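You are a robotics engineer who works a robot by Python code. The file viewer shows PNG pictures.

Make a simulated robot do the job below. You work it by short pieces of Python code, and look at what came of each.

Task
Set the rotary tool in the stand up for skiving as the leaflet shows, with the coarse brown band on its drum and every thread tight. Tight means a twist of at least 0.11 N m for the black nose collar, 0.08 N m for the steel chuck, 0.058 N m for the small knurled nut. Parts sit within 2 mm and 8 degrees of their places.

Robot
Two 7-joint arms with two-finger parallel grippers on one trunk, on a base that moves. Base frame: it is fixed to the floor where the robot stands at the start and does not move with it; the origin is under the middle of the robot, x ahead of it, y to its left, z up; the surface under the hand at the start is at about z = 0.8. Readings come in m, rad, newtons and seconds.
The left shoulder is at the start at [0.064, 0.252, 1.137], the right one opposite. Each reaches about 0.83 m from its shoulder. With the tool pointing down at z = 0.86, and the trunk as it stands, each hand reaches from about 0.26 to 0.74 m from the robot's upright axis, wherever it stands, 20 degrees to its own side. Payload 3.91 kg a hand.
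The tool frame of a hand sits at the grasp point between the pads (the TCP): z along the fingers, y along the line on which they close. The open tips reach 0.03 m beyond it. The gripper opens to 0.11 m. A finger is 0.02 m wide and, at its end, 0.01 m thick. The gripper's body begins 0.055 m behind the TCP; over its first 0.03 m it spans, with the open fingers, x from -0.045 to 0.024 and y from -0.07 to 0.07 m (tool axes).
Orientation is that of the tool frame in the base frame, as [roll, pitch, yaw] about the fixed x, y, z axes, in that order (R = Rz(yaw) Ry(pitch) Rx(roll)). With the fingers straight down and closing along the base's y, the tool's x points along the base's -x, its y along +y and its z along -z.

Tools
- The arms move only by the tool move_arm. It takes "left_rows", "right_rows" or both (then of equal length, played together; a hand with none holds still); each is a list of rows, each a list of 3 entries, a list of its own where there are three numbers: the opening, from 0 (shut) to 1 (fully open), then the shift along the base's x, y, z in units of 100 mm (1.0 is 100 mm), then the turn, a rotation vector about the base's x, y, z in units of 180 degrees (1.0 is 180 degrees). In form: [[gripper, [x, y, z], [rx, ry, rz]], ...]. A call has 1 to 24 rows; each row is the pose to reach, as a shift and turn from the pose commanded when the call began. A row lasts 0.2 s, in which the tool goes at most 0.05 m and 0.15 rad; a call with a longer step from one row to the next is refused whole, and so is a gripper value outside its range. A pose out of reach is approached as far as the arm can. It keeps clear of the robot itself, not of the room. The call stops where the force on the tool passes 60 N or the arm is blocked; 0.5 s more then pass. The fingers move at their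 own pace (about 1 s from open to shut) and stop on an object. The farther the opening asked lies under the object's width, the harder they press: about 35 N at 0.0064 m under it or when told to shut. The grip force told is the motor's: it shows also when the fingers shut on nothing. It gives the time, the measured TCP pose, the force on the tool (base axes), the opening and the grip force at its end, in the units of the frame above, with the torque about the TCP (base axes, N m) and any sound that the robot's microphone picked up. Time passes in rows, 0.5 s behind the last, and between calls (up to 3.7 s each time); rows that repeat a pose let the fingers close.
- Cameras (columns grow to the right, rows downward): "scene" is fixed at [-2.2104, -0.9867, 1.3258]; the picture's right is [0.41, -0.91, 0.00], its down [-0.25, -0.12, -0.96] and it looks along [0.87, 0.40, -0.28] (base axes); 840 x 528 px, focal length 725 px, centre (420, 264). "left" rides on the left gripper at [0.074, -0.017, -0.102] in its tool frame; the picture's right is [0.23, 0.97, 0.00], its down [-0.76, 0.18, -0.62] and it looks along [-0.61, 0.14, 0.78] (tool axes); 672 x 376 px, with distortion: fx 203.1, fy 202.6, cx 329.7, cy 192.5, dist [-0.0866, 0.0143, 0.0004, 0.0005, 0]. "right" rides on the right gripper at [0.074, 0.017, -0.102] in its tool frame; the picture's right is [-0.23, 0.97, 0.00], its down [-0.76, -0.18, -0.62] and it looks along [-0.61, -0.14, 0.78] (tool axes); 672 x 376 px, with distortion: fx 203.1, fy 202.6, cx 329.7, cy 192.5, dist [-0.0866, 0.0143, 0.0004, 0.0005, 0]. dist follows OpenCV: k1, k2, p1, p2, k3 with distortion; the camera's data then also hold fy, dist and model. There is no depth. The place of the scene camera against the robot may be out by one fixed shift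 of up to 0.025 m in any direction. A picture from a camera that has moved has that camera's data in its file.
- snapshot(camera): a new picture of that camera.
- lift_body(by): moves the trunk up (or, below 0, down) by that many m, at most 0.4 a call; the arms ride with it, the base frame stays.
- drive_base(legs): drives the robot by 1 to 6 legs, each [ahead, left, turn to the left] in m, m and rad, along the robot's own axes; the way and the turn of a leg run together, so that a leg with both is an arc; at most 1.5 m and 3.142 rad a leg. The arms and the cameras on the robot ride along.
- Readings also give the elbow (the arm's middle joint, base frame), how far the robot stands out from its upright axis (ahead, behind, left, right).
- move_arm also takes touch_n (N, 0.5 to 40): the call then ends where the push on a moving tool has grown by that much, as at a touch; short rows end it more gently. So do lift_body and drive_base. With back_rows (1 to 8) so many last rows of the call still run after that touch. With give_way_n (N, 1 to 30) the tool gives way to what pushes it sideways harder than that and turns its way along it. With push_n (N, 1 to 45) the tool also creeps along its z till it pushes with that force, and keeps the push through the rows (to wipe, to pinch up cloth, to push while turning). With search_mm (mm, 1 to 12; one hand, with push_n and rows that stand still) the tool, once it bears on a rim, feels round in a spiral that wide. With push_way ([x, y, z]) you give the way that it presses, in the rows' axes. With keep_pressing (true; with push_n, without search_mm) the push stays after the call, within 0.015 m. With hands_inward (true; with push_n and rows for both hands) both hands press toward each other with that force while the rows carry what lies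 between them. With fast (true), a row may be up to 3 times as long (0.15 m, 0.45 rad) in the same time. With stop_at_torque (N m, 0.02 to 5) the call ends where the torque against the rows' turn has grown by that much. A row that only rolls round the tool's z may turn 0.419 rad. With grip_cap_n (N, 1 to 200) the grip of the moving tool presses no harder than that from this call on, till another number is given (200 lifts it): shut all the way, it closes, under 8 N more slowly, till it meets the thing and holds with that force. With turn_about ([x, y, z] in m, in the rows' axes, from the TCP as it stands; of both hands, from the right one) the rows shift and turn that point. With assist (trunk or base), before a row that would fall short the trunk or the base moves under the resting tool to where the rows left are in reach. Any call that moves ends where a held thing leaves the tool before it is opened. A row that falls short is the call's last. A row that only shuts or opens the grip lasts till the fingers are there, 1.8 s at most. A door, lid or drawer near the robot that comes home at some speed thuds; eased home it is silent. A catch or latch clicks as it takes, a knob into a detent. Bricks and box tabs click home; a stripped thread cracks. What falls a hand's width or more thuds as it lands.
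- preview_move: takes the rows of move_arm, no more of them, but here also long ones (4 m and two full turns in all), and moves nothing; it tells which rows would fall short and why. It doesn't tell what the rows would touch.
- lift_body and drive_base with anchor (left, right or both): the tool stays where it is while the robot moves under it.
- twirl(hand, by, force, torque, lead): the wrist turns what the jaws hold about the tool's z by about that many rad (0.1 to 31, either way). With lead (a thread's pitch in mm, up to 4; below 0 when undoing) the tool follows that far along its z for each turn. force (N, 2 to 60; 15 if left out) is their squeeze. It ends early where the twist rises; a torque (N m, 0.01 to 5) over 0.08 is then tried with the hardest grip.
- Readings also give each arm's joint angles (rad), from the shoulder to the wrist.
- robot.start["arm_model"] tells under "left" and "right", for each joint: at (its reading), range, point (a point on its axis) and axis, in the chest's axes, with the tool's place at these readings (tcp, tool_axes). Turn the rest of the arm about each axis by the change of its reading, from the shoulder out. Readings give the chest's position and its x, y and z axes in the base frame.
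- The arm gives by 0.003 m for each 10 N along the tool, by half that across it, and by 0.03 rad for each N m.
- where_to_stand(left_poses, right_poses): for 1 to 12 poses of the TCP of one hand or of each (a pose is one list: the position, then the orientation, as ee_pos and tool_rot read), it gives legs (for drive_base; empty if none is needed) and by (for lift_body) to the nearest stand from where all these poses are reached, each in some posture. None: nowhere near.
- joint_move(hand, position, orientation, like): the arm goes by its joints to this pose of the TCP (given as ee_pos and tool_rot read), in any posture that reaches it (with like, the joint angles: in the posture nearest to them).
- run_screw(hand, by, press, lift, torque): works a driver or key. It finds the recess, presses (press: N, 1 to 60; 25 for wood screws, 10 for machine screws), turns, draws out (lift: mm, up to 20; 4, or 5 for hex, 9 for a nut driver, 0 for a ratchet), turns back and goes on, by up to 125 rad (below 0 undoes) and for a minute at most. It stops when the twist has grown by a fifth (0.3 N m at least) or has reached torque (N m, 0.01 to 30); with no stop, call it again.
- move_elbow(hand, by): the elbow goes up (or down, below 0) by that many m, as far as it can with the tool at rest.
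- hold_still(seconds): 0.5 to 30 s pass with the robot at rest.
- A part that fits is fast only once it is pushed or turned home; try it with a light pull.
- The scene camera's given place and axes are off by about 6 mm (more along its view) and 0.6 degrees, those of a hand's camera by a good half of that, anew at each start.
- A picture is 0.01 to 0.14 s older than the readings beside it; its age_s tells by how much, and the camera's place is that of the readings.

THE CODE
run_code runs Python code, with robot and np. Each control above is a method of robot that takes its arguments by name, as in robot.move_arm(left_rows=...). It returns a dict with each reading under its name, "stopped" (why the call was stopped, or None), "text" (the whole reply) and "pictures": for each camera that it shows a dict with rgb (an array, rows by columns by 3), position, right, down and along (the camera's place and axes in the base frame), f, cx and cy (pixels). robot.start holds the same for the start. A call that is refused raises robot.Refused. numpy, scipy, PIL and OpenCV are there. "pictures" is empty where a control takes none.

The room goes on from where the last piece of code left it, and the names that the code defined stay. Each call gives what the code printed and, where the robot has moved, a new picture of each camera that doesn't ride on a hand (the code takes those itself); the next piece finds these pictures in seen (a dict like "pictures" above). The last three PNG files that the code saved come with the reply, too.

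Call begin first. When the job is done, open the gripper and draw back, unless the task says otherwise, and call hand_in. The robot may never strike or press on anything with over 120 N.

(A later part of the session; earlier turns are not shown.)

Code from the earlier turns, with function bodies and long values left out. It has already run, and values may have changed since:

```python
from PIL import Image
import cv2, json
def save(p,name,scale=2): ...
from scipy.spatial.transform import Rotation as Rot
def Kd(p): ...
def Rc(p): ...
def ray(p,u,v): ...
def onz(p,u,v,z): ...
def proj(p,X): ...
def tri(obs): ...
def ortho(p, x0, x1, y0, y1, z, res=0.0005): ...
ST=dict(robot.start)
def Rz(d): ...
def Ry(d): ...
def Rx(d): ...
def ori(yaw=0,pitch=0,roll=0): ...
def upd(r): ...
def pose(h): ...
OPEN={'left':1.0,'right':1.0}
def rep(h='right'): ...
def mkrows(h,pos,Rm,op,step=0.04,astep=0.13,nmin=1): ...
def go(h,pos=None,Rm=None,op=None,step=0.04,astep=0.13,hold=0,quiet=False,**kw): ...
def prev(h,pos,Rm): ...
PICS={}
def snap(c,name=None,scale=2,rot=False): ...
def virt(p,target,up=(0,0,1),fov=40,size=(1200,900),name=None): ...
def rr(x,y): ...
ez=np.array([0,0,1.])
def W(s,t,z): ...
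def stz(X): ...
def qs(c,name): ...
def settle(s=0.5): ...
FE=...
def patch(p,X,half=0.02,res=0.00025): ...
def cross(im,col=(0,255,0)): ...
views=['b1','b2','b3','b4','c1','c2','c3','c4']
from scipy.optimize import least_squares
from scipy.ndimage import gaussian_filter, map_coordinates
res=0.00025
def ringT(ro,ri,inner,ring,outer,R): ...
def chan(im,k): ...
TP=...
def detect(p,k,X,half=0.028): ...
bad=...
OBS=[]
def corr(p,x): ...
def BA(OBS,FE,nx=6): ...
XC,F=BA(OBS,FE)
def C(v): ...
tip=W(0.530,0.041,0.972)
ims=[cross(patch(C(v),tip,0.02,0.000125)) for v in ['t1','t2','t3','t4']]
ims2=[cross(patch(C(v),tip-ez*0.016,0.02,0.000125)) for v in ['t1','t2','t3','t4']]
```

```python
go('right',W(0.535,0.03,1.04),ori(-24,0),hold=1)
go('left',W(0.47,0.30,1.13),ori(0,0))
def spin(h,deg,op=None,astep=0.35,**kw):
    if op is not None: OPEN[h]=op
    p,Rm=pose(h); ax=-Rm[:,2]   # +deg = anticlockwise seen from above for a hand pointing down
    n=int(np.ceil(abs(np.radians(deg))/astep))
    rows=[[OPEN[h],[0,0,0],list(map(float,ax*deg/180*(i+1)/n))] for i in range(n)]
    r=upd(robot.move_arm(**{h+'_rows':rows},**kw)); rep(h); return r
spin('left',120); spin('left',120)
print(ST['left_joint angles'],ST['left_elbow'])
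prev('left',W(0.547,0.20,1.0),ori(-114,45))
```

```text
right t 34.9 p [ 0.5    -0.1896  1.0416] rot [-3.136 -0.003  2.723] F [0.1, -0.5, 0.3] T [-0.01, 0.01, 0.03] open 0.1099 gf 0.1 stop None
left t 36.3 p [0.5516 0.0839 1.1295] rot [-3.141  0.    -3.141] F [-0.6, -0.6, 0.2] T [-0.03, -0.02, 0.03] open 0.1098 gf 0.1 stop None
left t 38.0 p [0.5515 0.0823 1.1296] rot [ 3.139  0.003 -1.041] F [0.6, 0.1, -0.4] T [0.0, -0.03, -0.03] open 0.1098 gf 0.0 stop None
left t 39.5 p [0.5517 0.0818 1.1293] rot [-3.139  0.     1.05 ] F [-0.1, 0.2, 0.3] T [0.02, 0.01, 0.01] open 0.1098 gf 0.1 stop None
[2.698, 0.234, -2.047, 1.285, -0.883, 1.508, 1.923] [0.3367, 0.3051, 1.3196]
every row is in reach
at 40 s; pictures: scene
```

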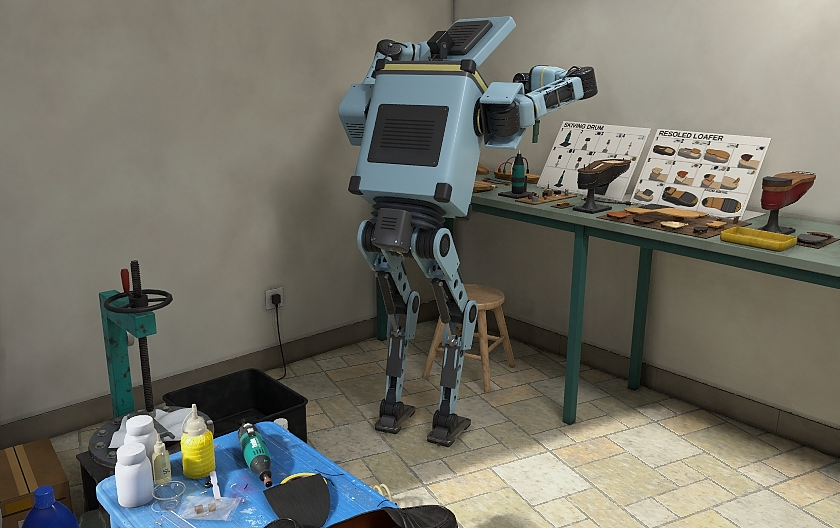

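```python
go('left',W(0.547,0.20,1.0),ori(-114,45),hold=1)
print(ST['left_joint angles'],ST['left_elbow'])
SP=np.array([0.5026,-0.1755,0.971])
go('right',[SP[0],SP[1],1.02],ori(-24,0),op=0.0,hold=5)
settle()
snap('left','l3',rot=True); snap('right','t5',rot=True)
virt(PICS['l3'],SP+ez*0.02,fov=40,size=(1000,1000),name='v')
```

```text
left t 41.5 p [ 0.5808 -0.0399  1.0009] rot [-3.141  0.784  1.146] F [0.4, 0.2, 0.2] T [0.01, 0.02, -0.04] open 0.1098 gf 0.0 stop None
[2.155, 0.155, -1.799, 0.949, -0.583, 1.253, 1.742] [0.3969, 0.2761, 1.1619]
right t 42.8 p [ 0.5036 -0.1757  1.0186] rot [3.141 0.002 2.718] F [0.7, 0.3, 0.6] T [0.03, 0.02, 0.02] open 0.0 gf 27.2 stop None
at 43 s; pictures: scene, l3.png, t5.png, v.png
```

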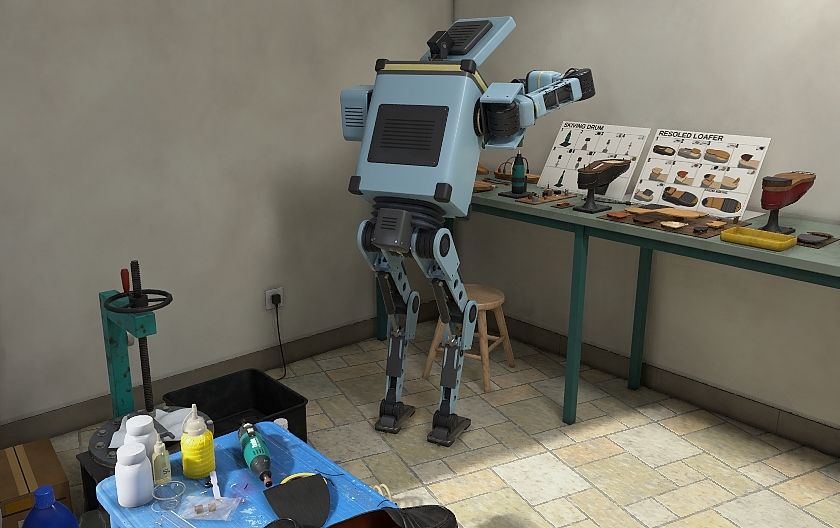

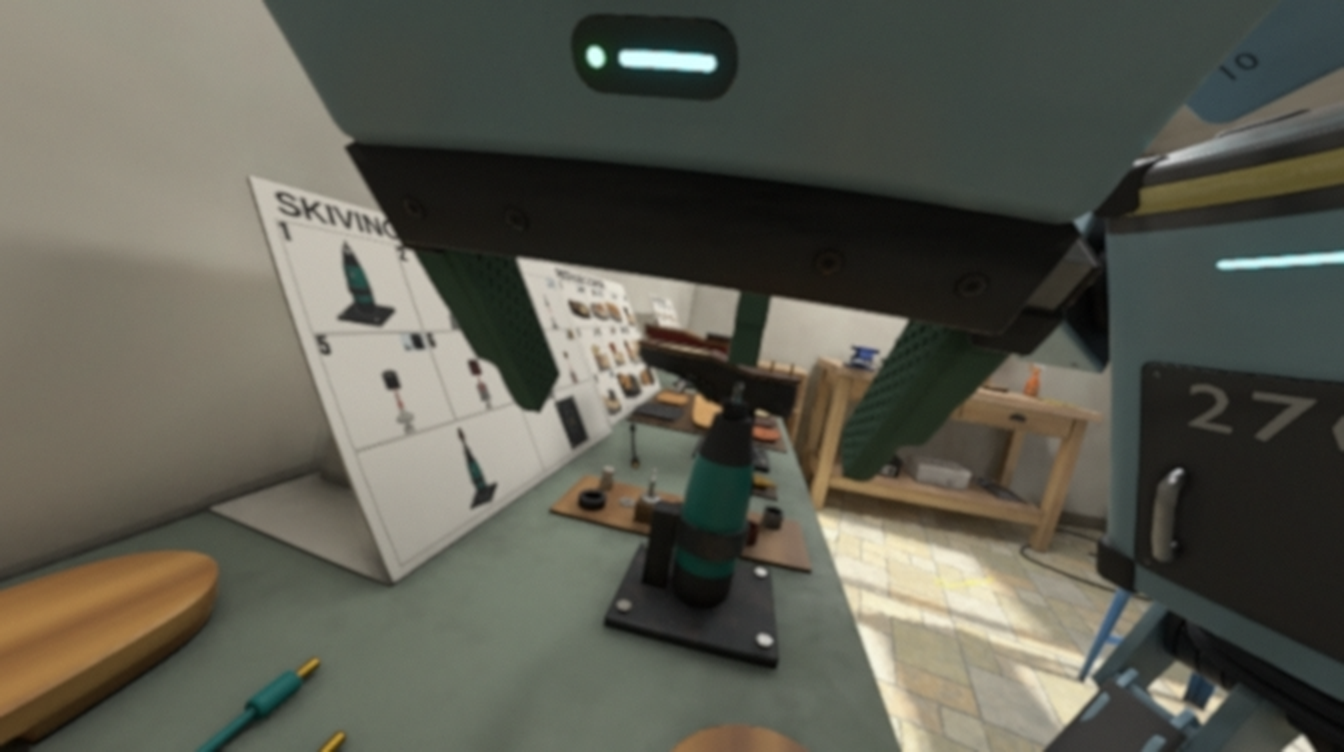

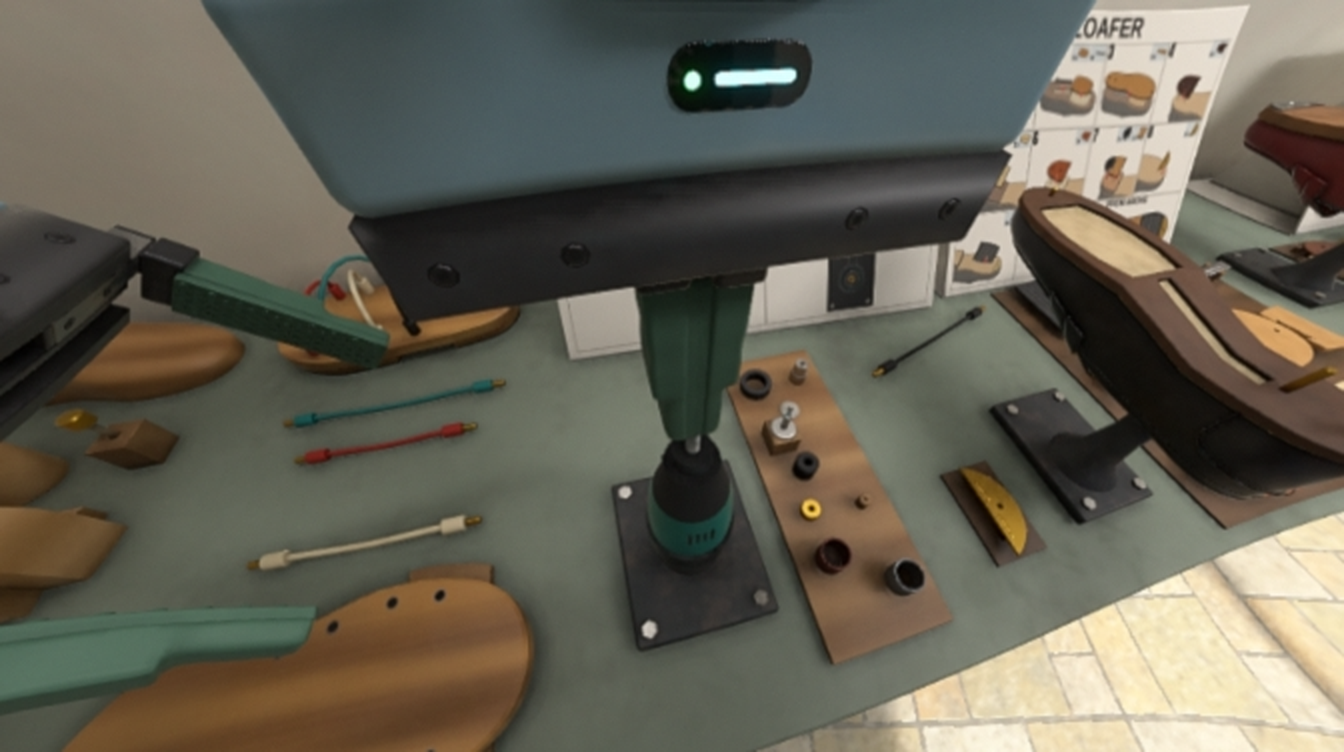

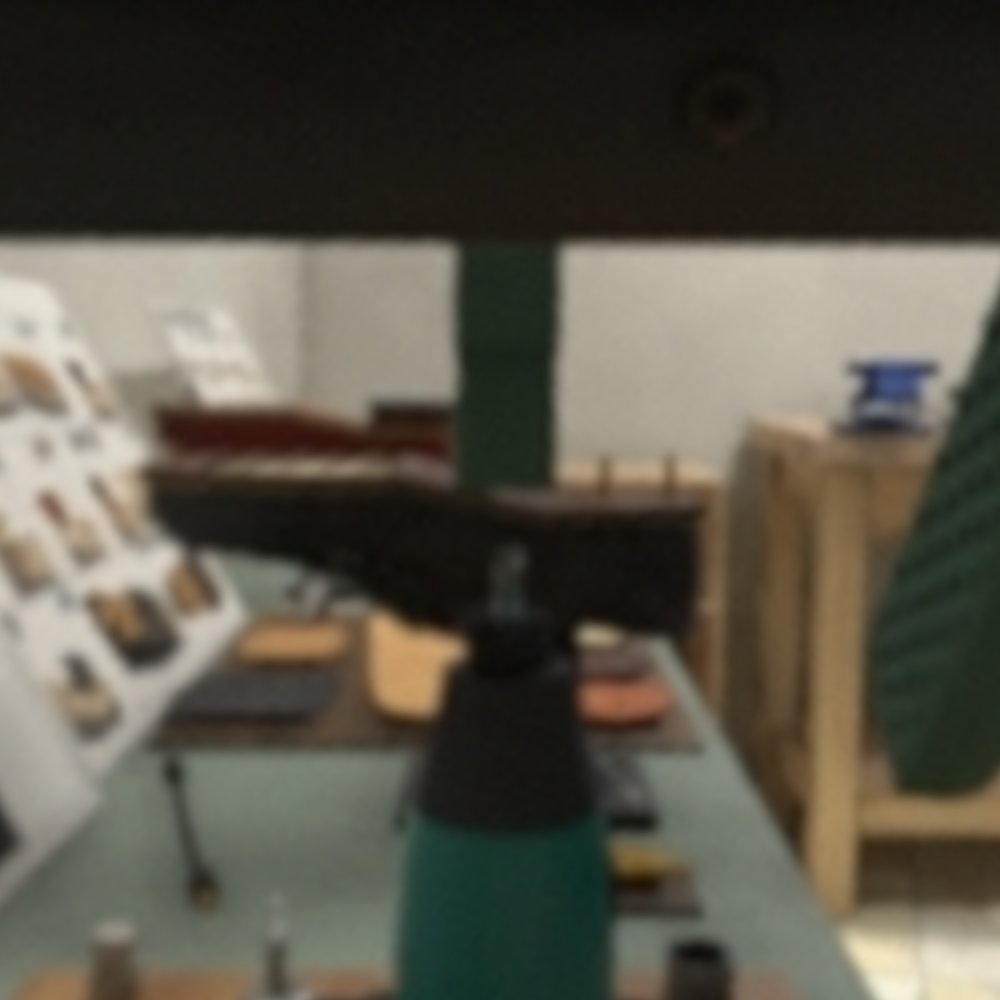

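```python
go('left',W(0.547,0.175,0.955),ori(-114,55),hold=1)
def err(h,pos,Rm):
    p,Ra=pose(h); return (np.array(pos)-p),Rot.from_matrix(Rm@Ra.T).as_rotvec()
def fine(h,pos,Rm,tol=0.00025,atol=0.003,n=5,gain=0.8,verbose=False,**kw):
    for i in range(n):
        d,rv=err(h,pos,Rm)
        if verbose: print('  err mm',d*1000,'mrad',rv*1000)
        if np.abs(d).max()<tol and np.abs(rv).max()<atol: break
        row=[OPEN[h],list(map(float,d*gain*10)),list(map(float,rv*gain/np.pi))]
        r=upd(robot.move_arm(**{h+'_rows':[row]*3},**kw))
        if r['stopped']: print('STOP',r['stopped']); break
    d,rv=err(h,pos,Rm); print('fine err mm',np.round(d*1000,2),'mrad',np.round(rv*1000,1),'F',ST[h+'_wrist_force'],'T',ST[h+'_torque'])
fine('right',[SP[0],SP[1],1.012],ori(-24,0),verbose=True,n=7)
print(ST['text'])
```

```text
left t 44.2 p [ 0.5713 -0.0636  0.9545] rot [3.136 0.958 1.151] F [0.4, 0.2, -0.5] T [0.02, 0.01, 0.0] open 0.1098 gf 0.1 stop None
  err mm [-1.   0.3 -6.8] mrad [0.2769 2.0675 4.713 ]
  err mm [ 1.2  0.  -2.3] mrad [0.2769 2.0675 4.713 ]
  err mm [-1.3 -0.4  0.8] mrad [ 0.2666  2.0689 -5.287 ]
  err mm [-0.5 -0.8 -0.9] mrad [ 1.0752  3.8981 -5.2875]
  err mm [-1.6 -0.2  0.3] mrad [ 3.4712 -5.9354  3.7024]
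  err mm [0.5 1.2 0.5] mrad [2.1747 3.4091 3.7148]
  err mm [ 1.1 -0.6  0.2] mrad [-5.4135 -0.8869 -5.2795]
fine err mm [ 0.4 -1.  -0.8] mrad [ 1.2 -3.8 -2.3] F [0.8, -1.0, 0.1] T [-0.01, 0.0, 0.01]
t: 49.1
left_ee_pos: [0.5717, -0.0631, 0.9545]
left_tool_rot: [3.138, 0.955, 1.152]
left_wrist_force: [0.2, 0.2, 0.3]
left_mean force: [0.36, 0.35, -0.02]
left_torque: [-0.01, -0.01, 0.02]
left_opening: 0.1098
left_gripper_force: 0.1
left_joint angles: [2.007, 0.154, -1.737, 0.942, -0.531, 1.175, 1.649]
left_elbow: [0.3976, 0.2735, 1.113]
right_ee_pos: [0.5022, -0.1745, 1.0128]
right_tool_rot: [-3.139, -0.003, 2.725]
right_wrist_force: [0.8, -1.0, 0.1]
right_mean force: [0.34, 0.03, -0.12]
right_torque: [-0.01, 0.0, 0.01]
right_opening: 0.0
right_gripper_force: 27.3
right_joint angles: [-0.726, 2.491, 1.3, 1.777, -1.292, 1.475, -1.651]
right_elbow: [0.3327, -0.4321, 1.224]
right joints allow a turn about the tool's z of: [4.712, -1.396]
trunk travel left (down, up): [-0.395, 0.119]
robot x, y, heading: [0.0013, 0.0016, 0.003]
stands out: [0.69, 0.293, 0.348, 0.503]
chest position: [0.0478, -0.0016, 1.1396]
chest axes: [[0.8882, 0.0, -0.4594], [0.0, 1.0, 0.0], [0.4594, 0.0, 0.8882]]
at 49 s; pictures: scene
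```

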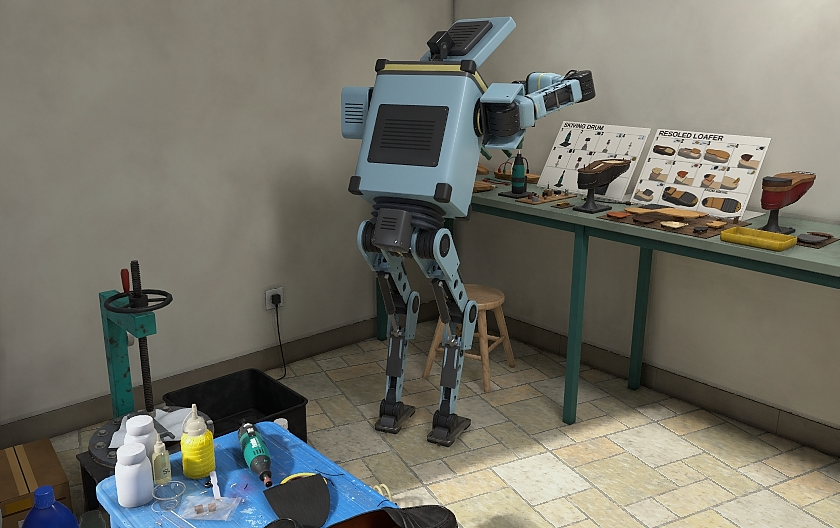

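```python
def step(h,d=(0,0,0),rv=(0,0,0),n=1,hold=2,**kw):
    d=np.array(d,float); rv=np.array(rv,float)
    rows=[[OPEN[h],list(map(float,d*10*(i+1)/n)),list(map(float,rv/np.pi*(i+1)/n))] for i in range(n)]
    return upd(robot.move_arm(**{h+'_rows':rows+[rows[-1]]*hold},**kw))
Rn=ori(-24,0); P0=np.array([SP[0],SP[1],1.012])
def show(tag):
    d,rv=err('right',P0,Rn)
    p=corr(qs('right','tmp'),XC)
    Y,sc=detect(p,'nut',F['nut'],0.015)
    print(tag,'pos',np.round(-d*1000,1),'rot',np.round(-rv*1000,0),'nut seen',np.round((Y-F['nut'])[:2]*1000,2),'px',np.round(proj(p,Y),2),ST['right_joint angles'],ST['chest position'])
show('now')
for i in range(3): settle(1); show('still')
for i in range(2): step('right'); show('zero')
for i in range(5): step('right',(0.0003,0,0)); show('+0.3x')
for i in range(5): step('right',(-0.0003,0,0)); show('-0.3x')
for i in range(2): settle(1); show('still')
```

```text
now pos [-0.4  1.   0.8] rot [-1.  4.  2.] nut seen [ 1.75 -0.27] px [265.15 123.74] [-0.726, 2.491, 1.3, 1.777, -1.292, 1.475, -1.651] [0.0478, -0.0016, 1.1396]
still pos [-0.5  1.   0.8] rot [-1.  4.  2.] nut seen [ 1.75 -0.2 ] px [265.15 123.77] [-0.726, 2.491, 1.3, 1.777, -1.292, 1.475, -1.651] [0.0477, -0.0016, 1.1396]
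still pos [-0.5  1.   0.8] rot [-1.  4.  2.] nut seen [ 1.76 -0.22] px [265.13 123.76] [-0.726, 2.491, 1.3, 1.777, -1.292, 1.475, -1.651] [0.0477, -0.0016, 1.1396]
still pos [-0.5  1.1  0.8] rot [-1.  4.  2.] nut seen [ 1.74 -0.23] px [265.11 123.75] [-0.726, 2.491, 1.3, 1.777, -1.292, 1.475, -1.651] [0.0477, -0.0016, 1.1396]
zero pos [-0.5  1.   0.8] rot [-1.  4.  2.] nut seen [ 1.75 -0.23] px [265.13 123.76] [-0.726, 2.491, 1.3, 1.777, -1.292, 1.475, -1.651] [0.0477, -0.0016, 1.1396]
zero pos [-0.5  1.   0.8] rot [-1.  4.  2.] nut seen [ 1.76 -0.23] px [265.13 123.76] [-0.726, 2.491, 1.3, 1.777, -1.292, 1.475, -1.651] [0.0477, -0.0016, 1.1396]
+0.3x pos [-0.5  1.1  0.8] rot [-1.  4.  2.] nut seen [ 1.76 -0.23] px [265.13 123.76] [-0.726, 2.491, 1.3, 1.777, -1.292, 1.475, -1.651] [0.0477, -0.0016, 1.1396]
+0.3x pos [-0.5  1.   0.8] rot [-1.  4.  2.] nut seen [ 1.76 -0.23] px [265.13 123.76] [-0.726, 2.491, 1.3, 1.777, -1.292, 1.475, -1.651] [0.0477, -0.0016, 1.1396]
+0.3x pos [-0.5  1.   0.8] rot [-1.  4.  2.] nut seen [ 1.75 -0.24] px [265.12 123.76] [-0.726, 2.491, 1.3, 1.777, -1.292, 1.475, -1.651] [0.0477, -0.0016, 1.1396]
+0.3x pos [-0.5  1.   0.8] rot [-1.  4.  2.] nut seen [ 1.75 -0.23] px [265.12 123.76] [-0.726, 2.491, 1.3, 1.777, -1.292, 1.475, -1.651] [0.0477, -0.0016, 1.1396]
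+0.3x pos [ 1.5 -1.   0.6] rot [-1.  4.  2.] nut seen [ 1.45 -1.06] px [264.72 122.86] [-0.728, 2.491, 1.3, 1.772, -1.292, 1.475, -1.656] [0.0477, -0.0016, 1.1396]
-0.3x pos [ 1.4 -0.9  0.6] rot [-1.  4.  2.] nut seen [ 1.51 -1.14] px [264.71 122.93] [-0.728, 2.491, 1.3, 1.772, -1.292, 1.475, -1.656] [0.0477, -0.0016, 1.1396]
-0.3x pos [ 0.4 -1.8  0.9] rot [1. 5. 0.] nut seen [1.98 1.23] px [265.35 123.28] [-0.726, 2.489, 1.299, 1.777, -1.292, 1.475, -1.655] [0.0477, -0.0016, 1.1396]
-0.3x pos [ 0.6 -1.9  0.9] rot [ 0.  2. -1.] nut seen [1.99 1.21] px [265.33 123.21] [-0.726, 2.489, 1.299, 1.775, -1.292, 1.475, -1.655] [0.0477, -0.0016, 1.1396]
-0.3x pos [ 0.5 -1.9  0.9] rot [ 0.  2. -1.] nut seen [2.02 1.19] px [265.35 123.25] [-0.726, 2.489, 1.299, 1.775, -1.292, 1.475, -1.655] [0.0477, -0.0016, 1.1396]
-0.3x pos [-0.7 -0.  -0. ] rot [ 0.  2. -1.] nut seen [1.78 0.1 ] px [265.14 123.79] [-0.726, 2.491, 1.299, 1.777, -1.292, 1.475, -1.651] [0.0477, -0.0016, 1.1396]
still pos [-0.7  0.1 -0. ] rot [ 0.  2. -1.] nut seen [1.84 0.07] px [265.12 123.77] [-0.726, 2.491, 1.299, 1.777, -1.292, 1.475, -1.651] [0.0477, -0.0016, 1.1396]
still pos [-0.7 -0.  -0. ] rot [ 0.  2. -1.] nut seen [1.86 0.08] px [265.13 123.79] [-0.726, 2.491, 1.299, 1.777, -1.292, 1.475, -1.651] [0.0477, -0.0016, 1.1396]
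at 63 s; pictures: scene
```

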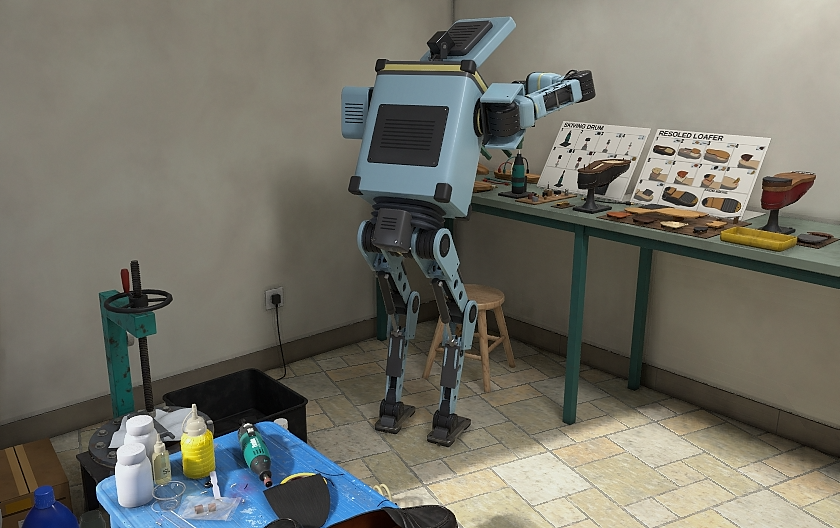

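```python
CMD={h:list(pose(h)) for h in ('left','right')}
def mv(h,pos=None,Rm=None,op=None,step=0.04,astep=0.13,hold=0,quiet=False,**kw):
    if op is not None: OPEN[h]=op
    pos=CMD[h][0].copy() if pos is None else np.array(pos,float)
    Rm=CMD[h][1].copy() if Rm is None else Rm
    while True:
        p0,Ra=CMD[h]; d=pos-p0; rv=Rot.from_matrix(Rm@Ra.T).as_rotvec()
        n=int(max(1,np.ceil(np.linalg.norm(d)/step-1e-6),np.ceil(np.linalg.norm(rv)/astep-1e-6)))
        m=n if n+hold<=24 else min(20,n-1)
        rows=[[OPEN[h],list(map(float,d*10*(i+1)/n)),list(map(float,rv/np.pi*(i+1)/n))] for i in range(m)]
        if m==n: rows+= [rows[-1]]*hold
        r=upd(robot.move_arm(**{h+'_rows':rows},**kw))
        CMD[h]=[p0+d*m/n,Rot.from_rotvec(rv*m/n).as_matrix()@Ra]
        if r['stopped']: CMD[h]=list(pose(h)); break
        if m==n: break
    if not quiet: rep(h)
    return r
CMD['right']=list(pose('right'))
log=[]
for k,(off,stp) in enumerate([((0,0,0.02),0.04),((0.01,0.01,0.02),0.04),((-0.01,0.01,0.02),0.04),((0.01,-0.01,0.02),0.04),((0,0,0.02),0.04),((0,0,0.02),0.004),((0,0,0.01),0.002),((0,0,0.04),0.05)]):
    mv('right',P0+off,Rn,quiet=True)
    mv('right',P0,Rn,step=stp,hold=1,quiet=True); show(str(k)); log.append(err('right',P0,Rn))
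print(np.mean([l[0] for l in log],0)*1000,np.mean([l[1] for l in log],0)*1000)
```

```text
0 pos [-0.1  0.8 -0.5] rot [-2.  3.  2.] nut seen [1.36 1.47] px [265.38 123.52] [-0.714, 2.491, 1.3, 1.777, -1.285, 1.48, -1.653] [0.0472, 0.0003, 1.137]
1 pos [0.3 0.4 0.4] rot [-1.  5.  1.] nut seen [1.54 0.45] px [265.15 123.75] [-0.703, 2.492, 1.285, 1.778, -1.278, 1.468, -1.655] [0.0474, 0.0004, 1.137]
2 pos [-0.4 -1.2  1.2] rot [-1.  5.  1.] nut seen [3.02 0.49] px [265.69 123.19] [-0.745, 2.487, 1.304, 1.775, -1.302, 1.475, -1.655] [0.0463, -0.0012, 1.1438]
3 pos [ 0.9  0.2 -1. ] rot [1. 4. 1.] nut seen [2. 1.] px [264.97 123.18] [-0.757, 2.489, 1.311, 1.773, -1.311, 1.477, -1.651] [0.0452, 0.0003, 1.1451]
4 pos [ 1.9 -1.1  0.4] rot [1. 4. 1.] nut seen [1.58 0.68] px [265.   122.71] [-0.745, 2.491, 1.295, 1.77, -1.3, 1.468, -1.656] [0.0453, 0.0001, 1.1451]
5 pos [ 0.4 -1.5 -0. ] rot [1. 4. 1.] nut seen [1.14 0.72] px [265.4 123.3] [-0.73, 2.489, 1.293, 1.775, -1.293, 1.47, -1.655] [0.0472, 0.0, 1.1412]
6 pos [-0.6  0.4  0.8] rot [1. 4. 1.] nut seen [2.03 0.12] px [265.14 123.59] [-0.724, 2.492, 1.286, 1.775, -1.288, 1.464, -1.655] [0.0472, 0.0, 1.1412]
7 pos [-0.2  0.5  0.8] rot [-2.  3.  1.] nut seen [ 1.83 -0.6 ] px [265.56 123.9 ] [-0.761, 2.487, 1.312, 1.777, -1.312, 1.477, -1.649] [0.0447, -0.0003, 1.1473]
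[-0.275   0.1875 -0.2625] [ 0.034  -3.8451 -1.4139]
at 75 s; pictures: scene
```

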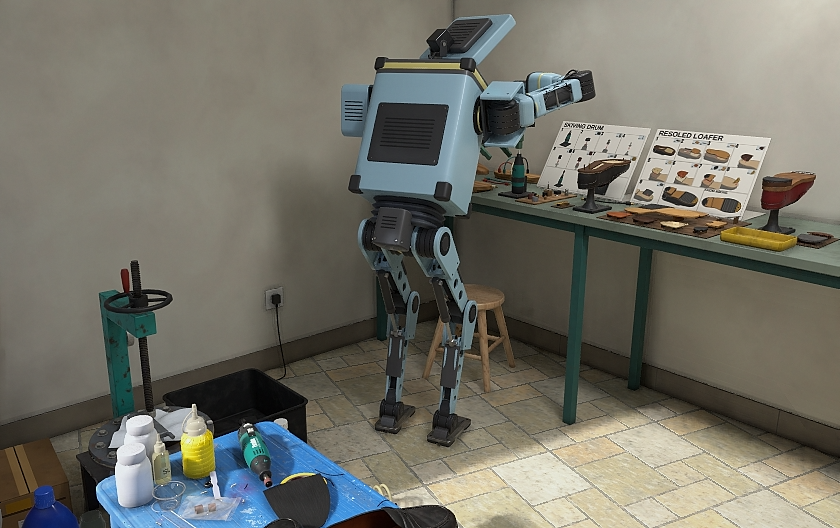

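```python
CMD['right'][0]=CMD['right'][0]+np.array([0.00027,-0.0002,0.00026]); CMD['right'][1]=Rot.from_rotvec([0,0.003,0.001]).as_matrix()@CMD['right'][1]
mv('right',[SP[0],SP[1],1.008],Rn)
r=mv('right',[SP[0],SP[1],0.996],Rn,step=0.001,touch_n=2)
print(r['text'])
r=settle(1); rep(); print(r['right_mean force'])
def side(name='sv',z=0.98,fov=24,size=(700,800),ctr=None):
    p=qs('left','side'); c=np.array([SP[0],SP[1],z]) if ctr is None else ctr
    return virt(p,c,fov=fov,size=size,name=name)
side();
```

```text
right t 76.0 p [ 0.5031 -0.1769  1.0096] rot [-3.14  -0.003  2.723] F [-0.2, 0.2, 0.2] T [0.0, 0.0, 0.01] open 0.0 gf 27.3 stop None
right t 77.2 p [ 0.5029 -0.1757  1.0066] rot [-3.14  -0.003  2.723] F [-0.4, 0.5, 0.6] T [-0.02, -0.02, -0.04] open 0.0 gf 27.1 stop stopped in row 3 (right hand): the force on the tool changed by as much as was asked; the commanded pose now lies on the row's line, as far along as the tool got
t: 77.2
left_ee_pos: [0.5713, -0.0631, 0.9542]
left_tool_rot: [3.139, 0.957, 1.152]
left_wrist_force: [-0.3, -0.9, 0.2]
left_torque: [0.0, 0.0, 0.02]
left_opening: 0.1098
left_gripper_force: 0.1
left_joint angles: [1.984, 0.145, -1.74, 0.923, -0.531, 1.178, 1.634]
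left_elbow: [0.3967, 0.2719, 1.1119]
right_ee_pos: [0.5029, -0.1757, 1.0066]
right_tool_rot: [-3.14, -0.003, 2.723]
right_wrist_force: [-0.4, 0.5, 0.6]
right_torque: [-0.02, -0.02, -0.04]
right_opening: 0.0
right_gripper_force: 27.1
right_joint angles: [-0.768, 2.487, 1.304, 1.778, -1.318, 1.464, -1.648]
right_elbow: [0.3308, -0.4295, 1.2267]
right joints allow a turn about the tool's z of: [4.712, -1.396]
trunk travel left (down, up): [-0.401, 0.114]
robot x, y, heading: [0.0013, 0.0016, 0.003]
stands out: [0.69, 0.291, 0.345, 0.504]
chest position: [0.0451, -0.0005, 1.1472]
chest axes: [[0.893, 0.0, -0.45], [0.0, 1.0, 0.0], [0.45, 0.0, 0.893]]
stopped in row 3 (right hand): the force on the tool changed by as much as was asked; the commanded pose now lies on the row's line, as far along as the tool got
right t 78.2 p [ 0.5029 -0.1757  1.0066] rot [-3.14  -0.003  2.723] F [0.0, 0.3, 0.0] T [0.01, 0.01, -0.03] open 0.0 gf 27.6 stop None
[0.08, -0.04, 0.11]
at 78 s; pictures: scene, sv.png
```

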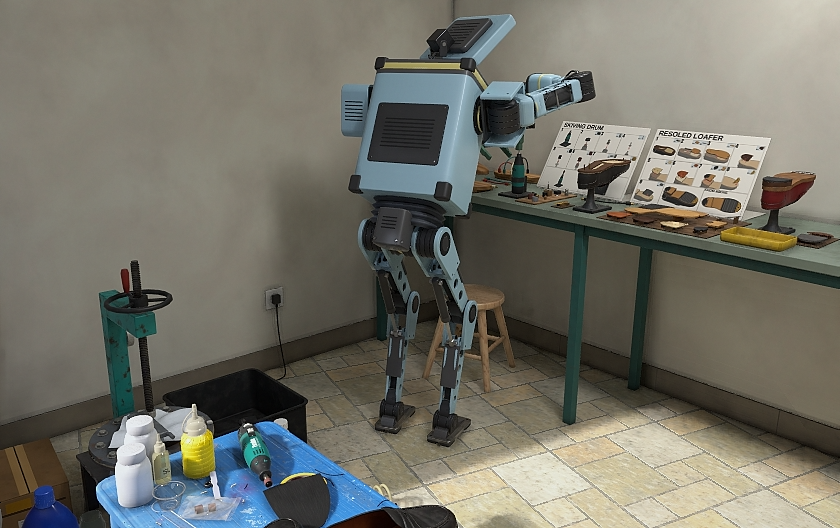

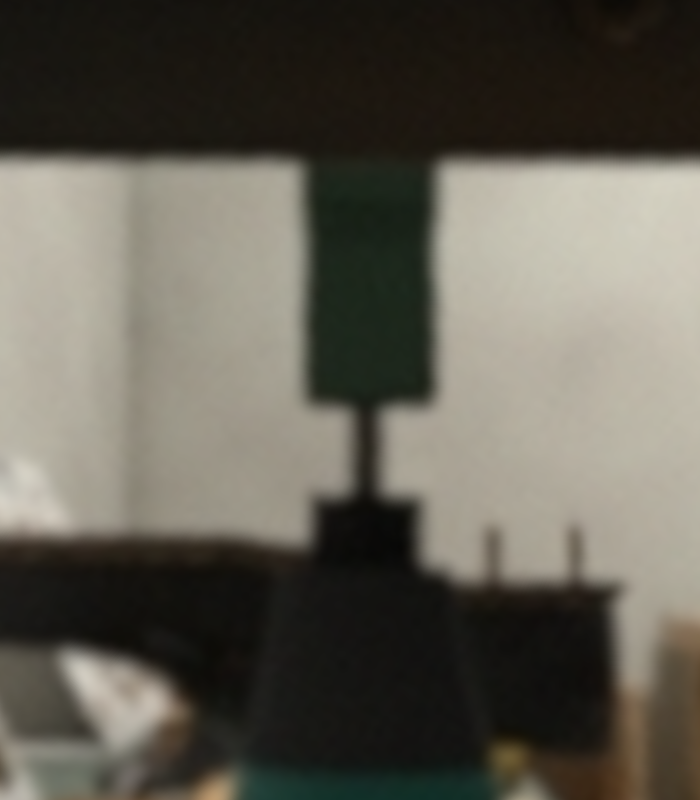

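```python
def fm(h='right',s=0.6):
    r=settle(s); return np.array(r[h+'_mean force'])
def dmv(h,d,hold=3,**kw):
    r=mv(h,CMD[h][0]+np.array(d,float),None,hold=hold,quiet=True,**kw)
    print('cmd',np.round(CMD[h][0]*1000,1),'meas',np.round(pose(h)[0]*1000,1),'Fm',r.get(h+'_mean force'),'T',r[h+'_torque'],'open',r[h+'_opening'],'gf',r[h+'_gripper_force'],r['stopped'] or '')
    return r
CMD['right']=[np.array([SP[0],SP[1],1.0066]),Rn]
for i in range(6):
    r=dmv('right',(0,0,-0.0005))
    if r['right_mean force'][2]>5: break
r=dmv('right',(0,0,0.008))
```

```text
cmd [ 502.6 -175.5 1006.1] meas [ 502.9 -175.7 1006.6] Fm [-0.4, -0.02, 1.83] T [-0.05, -0.04, -0.01] open 0.0 gf 27.2 
cmd [ 502.6 -175.5 1005.6] meas [ 502.9 -175.7 1006.6] Fm [0.37, -0.17, 2.37] T [-0.03, -0.01, 0.0] open 0.0 gf 27.4 
cmd [ 502.6 -175.5 1005.1] meas [ 502.8 -175.7 1006.6] Fm [-0.21, -0.32, 2.38] T [-0.02, 0.0, 0.01] open 0.0 gf 27.5 
cmd [ 502.6 -175.5 1004.6] meas [ 502.8 -175.7 1006.6] Fm [0.09, -0.44, 4.72] T [-0.02, 0.04, 0.01] open 0.0 gf 27.1 
cmd [ 502.6 -175.5 1004.1] meas [ 502.8 -175.7 1006.6] Fm [0.14, -0.62, 4.47] T [-0.04, 0.0, 0.0] open 0.0 gf 27.3 
cmd [ 502.6 -175.5 1003.6] meas [ 502.7 -175.7 1006.6] Fm [0.01, -0.39, 6.85] T [-0.02, 0.03, 0.01] open 0.0 gf 27.5 
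cmd [ 502.6 -175.5 1011.6] meas [ 502.3 -176.5 1012.3] Fm [0.02, 0.28, 0.27] T [0.0, 0.01, 0.02] open 0.0 gf 27.1
at 85 s; pictures: scene
```

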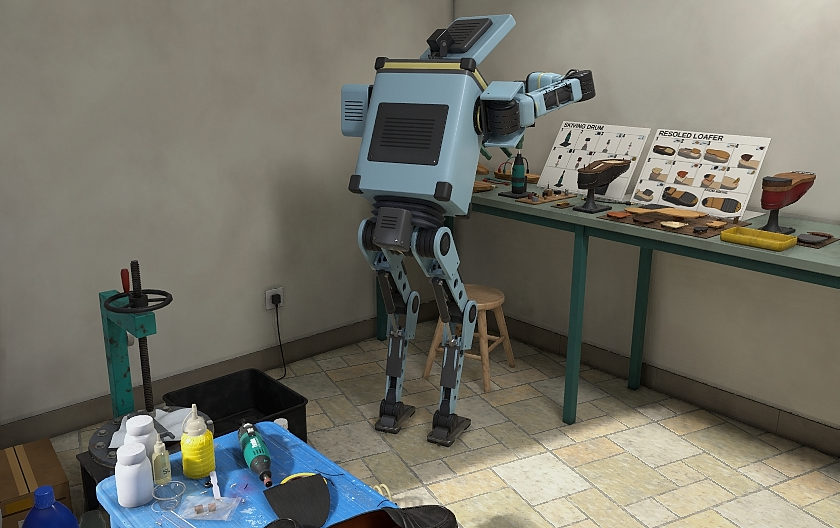

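```python
def w2o(w): return float(np.clip(w/0.11,0,1))
def grip(h,w,**kw):
    OPEN[h]=w2o(w)
    r=upd(robot.move_arm(**{h+'_rows':[[OPEN[h],[0,0,0],[0,0,0]]]},**kw))
    return r
PR=[]
def probe(yaw,z,nm,wopen=0.02):
    mv('right',[SP[0],SP[1],z],ori(yaw),hold=1,quiet=True)
    a=pose('right')[0]; f0=fm(); qs('right',nm+'o')
    grip('right',0.0,grip_cap_n=15); f=fm(s=1); b=pose('right')[0]; qs('right',nm)
    y=ori(yaw)[:,1]
    print(yaw,'free',np.round((a-SP)@y*1000,2),'held',np.round((b-SP)@y*1000,2),'Fy',np.round((f-f0)@y,2),'F',f,'open',ST['right_opening'],'gf',ST['right_gripper_force'],'T',ST['right_torque'])
    PR.append((yaw,(b-SP)@y,(f-f0)@y))
    grip('right',wopen)
grip('right',0.02)
for i,yaw in enumerate([-24,-114,-69,21,-24]): probe(yaw,0.996,'p%d'%i)
```

```text
-24 free -0.87 held -1.84 Fy -7.19 F [-3.26 -6.18  0.73] open 0.0054 gf 17.8 T [-0.07, 0.01, 0.01]
-114 free -0.13 held 0.22 Fy 1.03 F [ 0.96 -0.53  0.19] open 0.0056 gf 13.0 T [-0.06, -0.06, 0.01]
-69 free -0.32 held -1.0 Fy -3.0 F [-2.74 -1.16 -0.04] open 0.0054 gf 14.1 T [0.07, 0.01, 0.02]
21 free -0.38 held -1.09 Fy -4.11 F [ 1.63 -4.1   0.29] open 0.0055 gf 14.6 T [0.02, 0.04, 0.05]
-24 free 0.67 held -1.6 Fy -5.69 F [-1.14 -5.59  0.31] open 0.0057 gf 13.4 T [-0.03, 0.01, -0.05]
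at 115 s; pictures: scene
```

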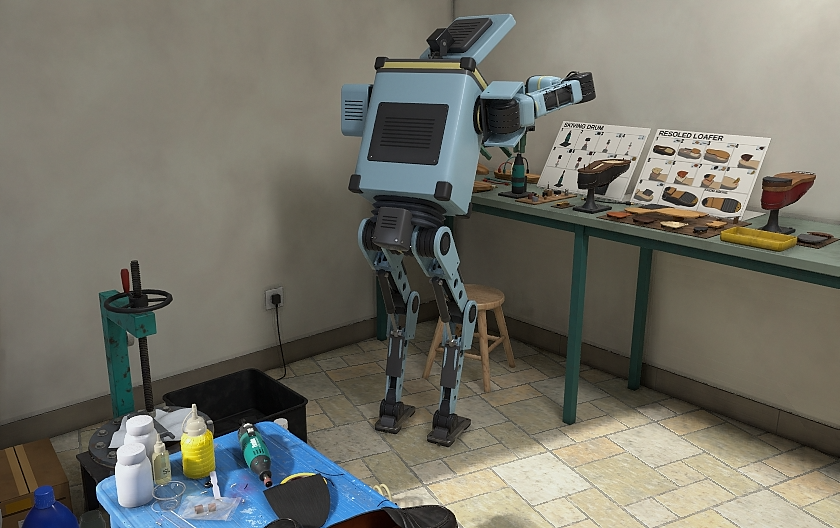

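```python
A=np.array([ori(y)[:2,1] for y,_,_ in PR]); d=np.linalg.lstsq(A,np.array([b for _,b,_ in PR]),rcond=None)[0]; print(d)
SP=np.array([SP[0]+d[0],SP[1]+d[1],0.9766]); print(SP)
mv('right',[SP[0],SP[1],1.04],Rn)
def tool2w(p,v): P,Rm=p['tcp']; return P+Rm@np.array(v)
def crop(p,uv,half=30,sc=10,marks=(),col=(255,0,0)):
    u0,v0=int(round(uv[0]))-half,int(round(uv[1]))-half
    M=np.array([[sc,0,-sc*u0+sc/2-.5],[0,sc,-sc*v0+sc/2-.5]],float)
    im=cv2.warpAffine(p['rgb'],M,(2*half*sc,2*half*sc),flags=cv2.INTER_CUBIC)
    im=(255*(im/255.)**0.7).astype(np.uint8)
    for m in marks:
        q=M@np.array([m[0],m[1],1]); cv2.circle(im,(int(round(q[0])),int(round(q[1]))),2,col,-1)
    return np.ascontiguousarray(im[::-1,::-1])
ims=[]
for v,ys in (('b3',0.055),('b3',-0.055),('t5',0.0),('p0o',0.0)):
    p=C(v); ww=0.01 if v=='p0o' else 0
    pts=[tool2w(p,(x,ys+s*ww,z)) for x in (0.01,-0.01) for z in (0.03,0.02,0.01,0) for s in (1,-1)]
    ims.append(crop(p,proj(p,tool2w(p,(0,ys,0.02))),marks=proj(p,pts)))
Image.fromarray(np.vstack([np.hstack(ims[:2]),np.hstack(ims[2:])])).save('m.png')
```

```text
[-0.0005 -0.0016]
[ 0.5021 -0.1771  0.9766]
right t 116.3 p [ 0.5021 -0.1766  1.0398] rot [-3.136  0.005  2.717] F [0.2, 0.6, 0.0] T [-0.02, 0.02, -0.02] open 0.0205 gf 0.1 stop None
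at 116 s; pictures: scene, m.png
```

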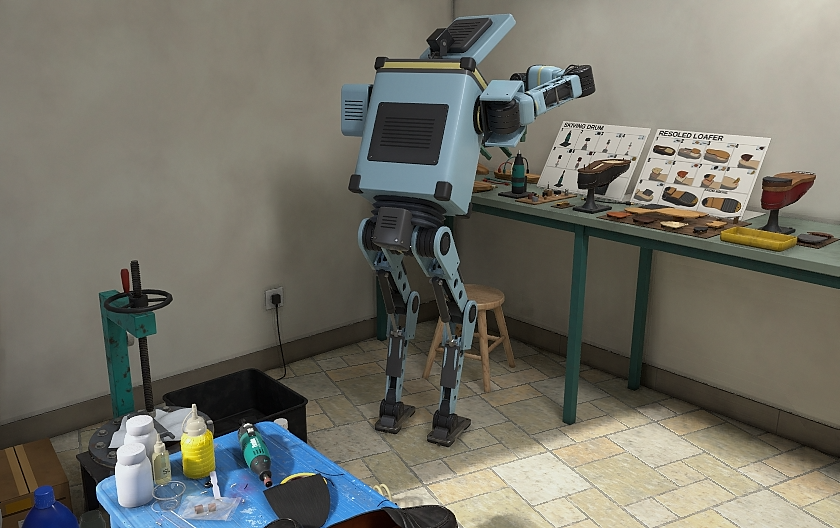

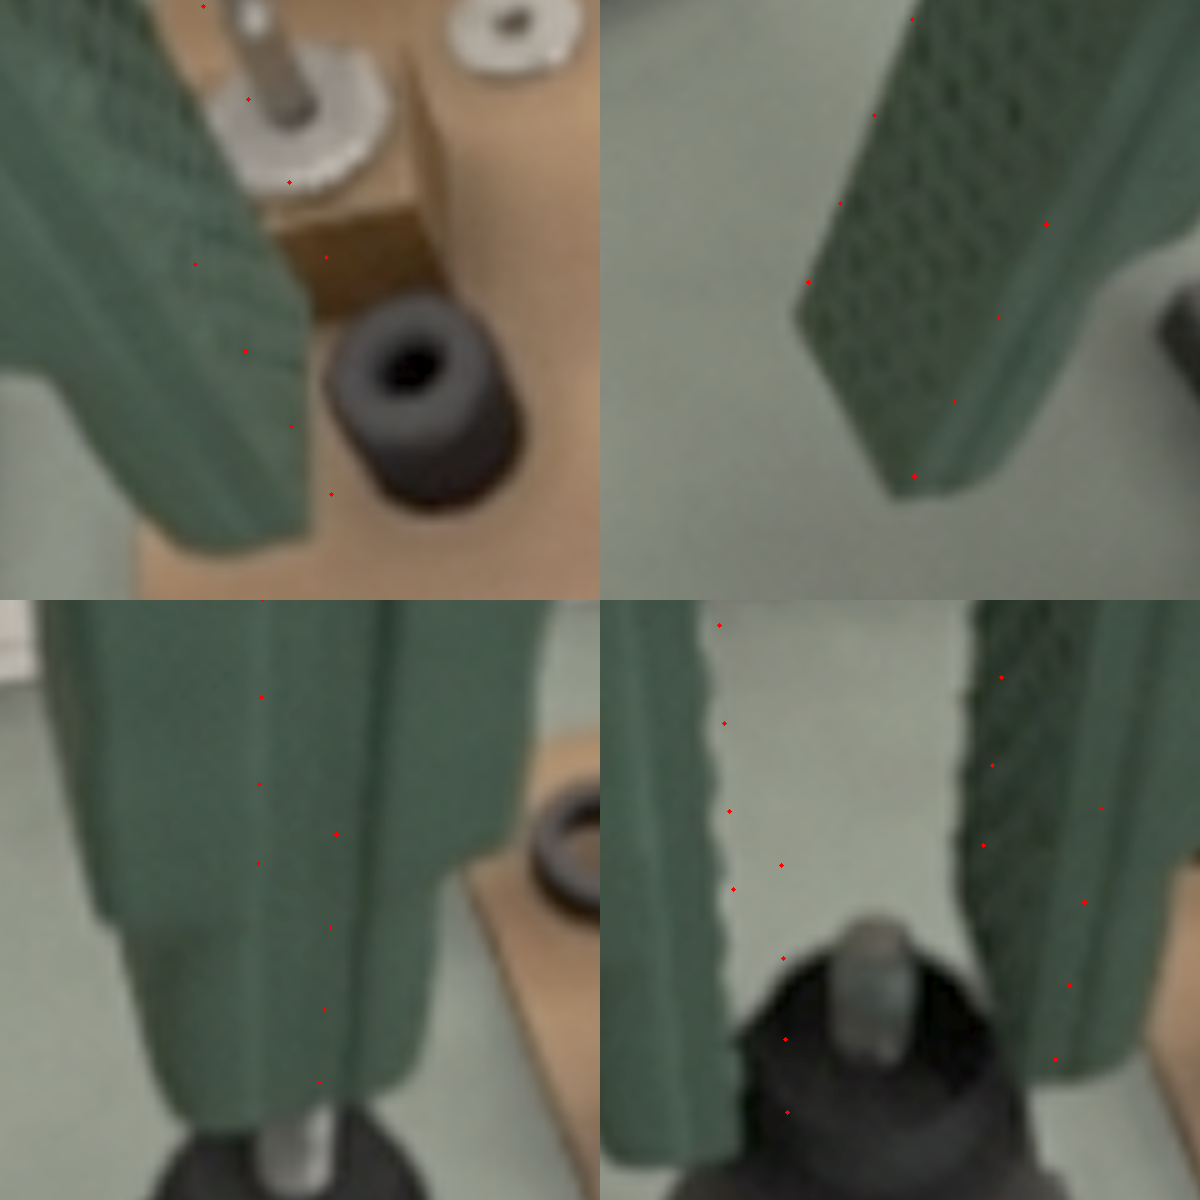

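```python
FOBS=[]
for v,pt,pr,ac in [('b3',(-0.01,0.055,0.03),(326,258),(309,297)),('b3',(0.01,0.055,0.03),(331,494),(310,538)),('b3',(-0.01,-0.055,0.03),(808,282),(793,318)),('b3',(0.01,-0.055,0.03),(914,476),(893,501)),
                   ('p0o',(0.01,0.01,0.03),(787,1112),(742,1162)),('p0o',(0.01,-0.01,0.03),(1055,1059),(1024,1088)),('p0o',(-0.01,-0.01,0.03),(983,845),(953,890))]:
    p=C(v); uv=proj(p,tool2w(p,pt))-(np.array(ac)-pr)/10
    pt=np.array(pt); 
    if v=='p0o': pt[1]*=1.025
    FOBS.append((pt,uv))
# nominal camera in the tool frame (mean over pictures)
Ts=[];Ms=[]
for k,p in PICS.items():
    if k[0] in 'ctp' and k!='tmp' and 'tcp' in p:
        P,Rm=p['tcp']; Ts.append(Rm.T@(np.array(p['position'])-P)); Ms.append(Rm.T@Rc(p))
print(np.mean(Ts,0),np.std(Ts,0)); Mn=Rot.from_matrix(np.array(Ms)).mean().as_matrix(); print(Mn.T)
CT={k:v for k,v in PICS['b3'].items() if k in('f','fy','cx','cy','dist')}; CT.update(position=np.mean(Ts,0),right=Mn[:,0],down=Mn[:,1],along=Mn[:,2])
# more features
p=C('t1')
FE2=dict(F)
for i,(x,y) in enumerate([(322,319),(375,304),(312,253)]): FE2['bolt%d'%(i+1)]=onz(p,671-x,375-y,0.8095)
OBS2=list(OBS)
newv=['t1','t2','t3','t4','t5','p0o','p1o','p2o','p3o','p4o']
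for v in newv+views:
    p=C(v)
    for k in FE2:
        if v in views and k in F: continue
        uv=proj(p,FE2[k])
        if not(15<uv[0]<657 and 12<uv[1]<230) or (np.array(FE2[k])-p['position'])@p['along']<0.05: continue
        Y,sc=detect(p,k,FE2[k],0.022)
        if sc>(0.9 if k[:4] in('bolt','nut') else 0.82) and np.linalg.norm(Y-FE2[k])<0.004: OBS2.append((k,v,proj(p,Y)))
print(len(OBS2))
tipobs=[]
for v,(cx_,cy_) in dict(t1=(137,150),t2=(141,143),t3=(142,146),t4=(137,146)).items():
    tipobs.append((v,proj(C(v),tip+np.array([160-cy_,160-cx_,0])*0.000125)))
def pert(p,e):
    q=dict(p); P=p['tcp'][0]; Rr=Rot.from_rotvec(e[3:]).as_matrix()
    q['position']=P+Rr@(np.array(p['position'])-P)+e[:3]
    for k in('right','down','along'): q[k]=Rr@np.array(p[k])
    return q
def BA2(OBS,FE):
    ks=sorted({o[0] for o in OBS}); vs=sorted({o[1] for o in OBS}); nk=len(ks); n0=7+3*nk
    def f(x):
        Cs={v:pert(corr(PICS[v],x[:6]),x[n0+6*i:n0+6*i+6]) for i,v in enumerate(vs)}
        r=[]
        for v in vs:
            oo=[o for o in OBS if o[1]==v]
            X=np.array([x[7+3*ks.index(o[0]):10+3*ks.index(o[0])] for o in oo])
            r.append(((proj(Cs[v],X)-np.array([o[2] for o in oo]).squeeze())/0.15).ravel())
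        r+= [(proj(Cs[v],SP-[0,0,0.0005])-uv)/0.5 for v,uv in tipobs]
        ct=corr(CT,x[:6]); r+=[(proj(ct,pt*[1+x[6]*100,1,1])-uv)/0.6 for pt,uv in FOBS]
        e=x[n0:].reshape(-1,6)/np.array([.0005]*3+[.002]*3)
        return np.concatenate(r+[x[:3]/0.004,x[3:6]/0.007,x[6:7]/0.0007,e.ravel()])
    s=least_squares(f,np.concatenate([XC,[0]]+[FE[k] for k in ks]+[np.zeros(6*len(vs))]),loss='soft_l1',f_scale=2,x_scale=0.001,max_nfev=25)
    r=f(s.x); cov=np.linalg.inv(s.jac.T@s.jac); sd=np.sqrt(np.diag(cov))
    print('x',s.x[:7]*1000,'sd',sd[:7]*1000,'rms',np.sqrt((r[:2*len(OBS)]**2).mean()))
    print('tip',r[2*len(OBS):2*len(OBS)+8]*.5,'fing',r[2*len(OBS)+8:2*len(OBS)+22]*.6)
    print('pose noise',s.x[n0:].reshape(-1,6).std(0)*1000)
    Fo={k:s.x[7+3*i:10+3*i] for i,k in enumerate(ks)}
    for i,k in enumerate(ks): print(k,Fo[k],stz(Fo[k]),sd[7+3*i:10+3*i]*1000)
    return s.x[:6],Fo,{v:s.x[n0+6*i:n0+6*i+6] for i,v in enumerate(vs)}
XC2,F2,PE=BA2(OBS2,FE2)
```

```text
[ 0.0746  0.0182 -0.101 ] [0.0014 0.001  0.0008]
[[-0.227   0.9739 -0.0004]
 [-0.7618 -0.1778 -0.6229]
 [-0.6067 -0.1411  0.7823]]
101
x [ 1.273  -3.3607 -4.7883 -1.6536 -1.5498 -1.3398 -0.1467] sd [0.2767 0.277  0.5258 1.4242 1.2956 1.5384 0.2209] rms 0.44358665585877827
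tip [-0.9778  0.0756 -0.273  -0.9473 -0.2658  0.4092  0.3342  0.3132] fing [-1.1659 -0.2538 -1.6783  0.5507  0.2206  0.4005 -0.0833 -0.4708 -0.4833  1.3307  0.7987 -0.4545  0.5769  0.6671]
pose noise [0.4321 0.496  0.4823 0.8315 0.8292 0.6975]
bolt [ 0.5319 -0.2319  0.8129] [0.5802 0.0045 0.8129] [0.2313 0.2235 0.6025]
bolt1 [ 0.4727 -0.1219  0.8136] [0.4814 0.0809 0.8136] [0.2958 0.2697 0.6163]
bolt2 [ 0.4419 -0.1933  0.8134] [0.4823 0.0031 0.8134] [0.2401 0.2415 0.5571]
bolt3 [ 0.5625 -0.1604  0.8127] [0.5791 0.0822 0.8127] [0.2965 0.2784 0.8099]
chuck [ 0.5609 -0.3566  0.8301] [ 0.6574 -0.0976  0.8301] [0.3172 0.2901 0.6526]
collar [ 0.5783 -0.3162  0.8161] [ 0.6569 -0.0536  0.8161] [0.3281 0.2711 0.6868]
flange [ 0.5231 -0.2924  0.8298] [ 0.5968 -0.0544  0.8298] [0.25   0.2219 0.7598]
grey [ 0.3868 -0.2816  0.8234] [ 0.4679 -0.0999  0.8234] [0.2575 0.2865 0.5742]
nut [ 0.4635 -0.2665  0.8148] [ 0.5318 -0.0549  0.8148] [0.2122 0.2167 0.562 ]
washer [ 0.5398 -0.3241  0.8072] [ 0.6249 -0.0765  0.8072] [0.2652 0.2482 0.6594]
at 116 s; pictures: none, as the robot has not moved
```

```python
for k,p in PICS.items():
    if 'tcp' in p and k[0]!='l' and k!='side':
        P,Rm=p['tcp']; print(k,np.round(Rm.T@(np.array(p['position'])-P)*1000,1),np.round(Rot.from_matrix(Rm.T@Rc(p)@Mn.T).as_rotvec()*1000,1))
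r=robot.snapshot(camera='right'); print(r['text'],r['taken'])
```

```text
r1 [  75.    20.6 -102.7] [ 1.4 -2.6 -1.5]
r2 [  74.1   18.6 -102.2] [ 0.9  0.6 -2. ]
r3 [  76.8   20.5 -101.6] [-1.7 -2.3  2. ]
b1 [  74.9   19.  -102.9] [-0.5 -3.3  1.9]
b2 [  75.9   18.  -101.4] [0.5 0.1 0.7]
b3 [  75.4   18.9 -102. ] [ 1.  -0.6  2.7]
b4 [ 73.9  19.2 -99.7] [-0.4  0.2  0.6]
c1 [ 74.9  18.2 -99.5] [-1.8  1.6 -1.4]
c2 [  76.2   18.1 -100.3] [-2.4  0.1  3.1]
c3 [  72.6   19.8 -101.7] [ 0.8  0.1 -0.7]
c4 [  72.8   17.2 -101.5] [ 1.7 -1.9  0.1]
t1 [ 75.1  19.  -99.8] [ 1.1  2.2 -0.3]
t2 [  73.1   19.1 -100.8] [-0.2  1.7 -0.6]
t3 [  75.9   18.3 -101.8] [ 0.8  0.7 -1.8]
t4 [  76.7   16.3 -101.6] [ 3.5  1.  -0. ]
t5 [  74.6   18.5 -101. ] [ 0.7 -1.7 -1.9]
tmp [  73.9   17.7 -100.4] [ 0.2  0.1 -1. ]
p0o [  74.3   20.2 -100.6] [ 0.1 -0.7 -1.2]
p0 [  74.1   17.8 -100.8] [-0.5 -1.1 -0.8]
p1o [  76.3   16.9 -101.8] [-1.4 -0.2  0.4]
p1 [  76.3   16.9 -101.8] [-1.  -0.1 -0.3]
p2o [  75.8   18.5 -102. ] [-0.4 -0.8  1.2]
p2 [  74.6   18.6 -102.2] [-0.7  1.1  0.9]
p3o [  73.4   18.6 -101.6] [-0.5 -0.9  1.4]
p3 [  71.5   17.  -100. ] [0.4 0.9 0.1]
p4o [  74.5   18.3 -101.1] [-0.6 -0.4 -0.1]
p4 [ 75.4  18.4 -99.7] [ 0.4 -1.6  1.9]
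taken
at 116 s; pictures: none, as the robot has not moved
```

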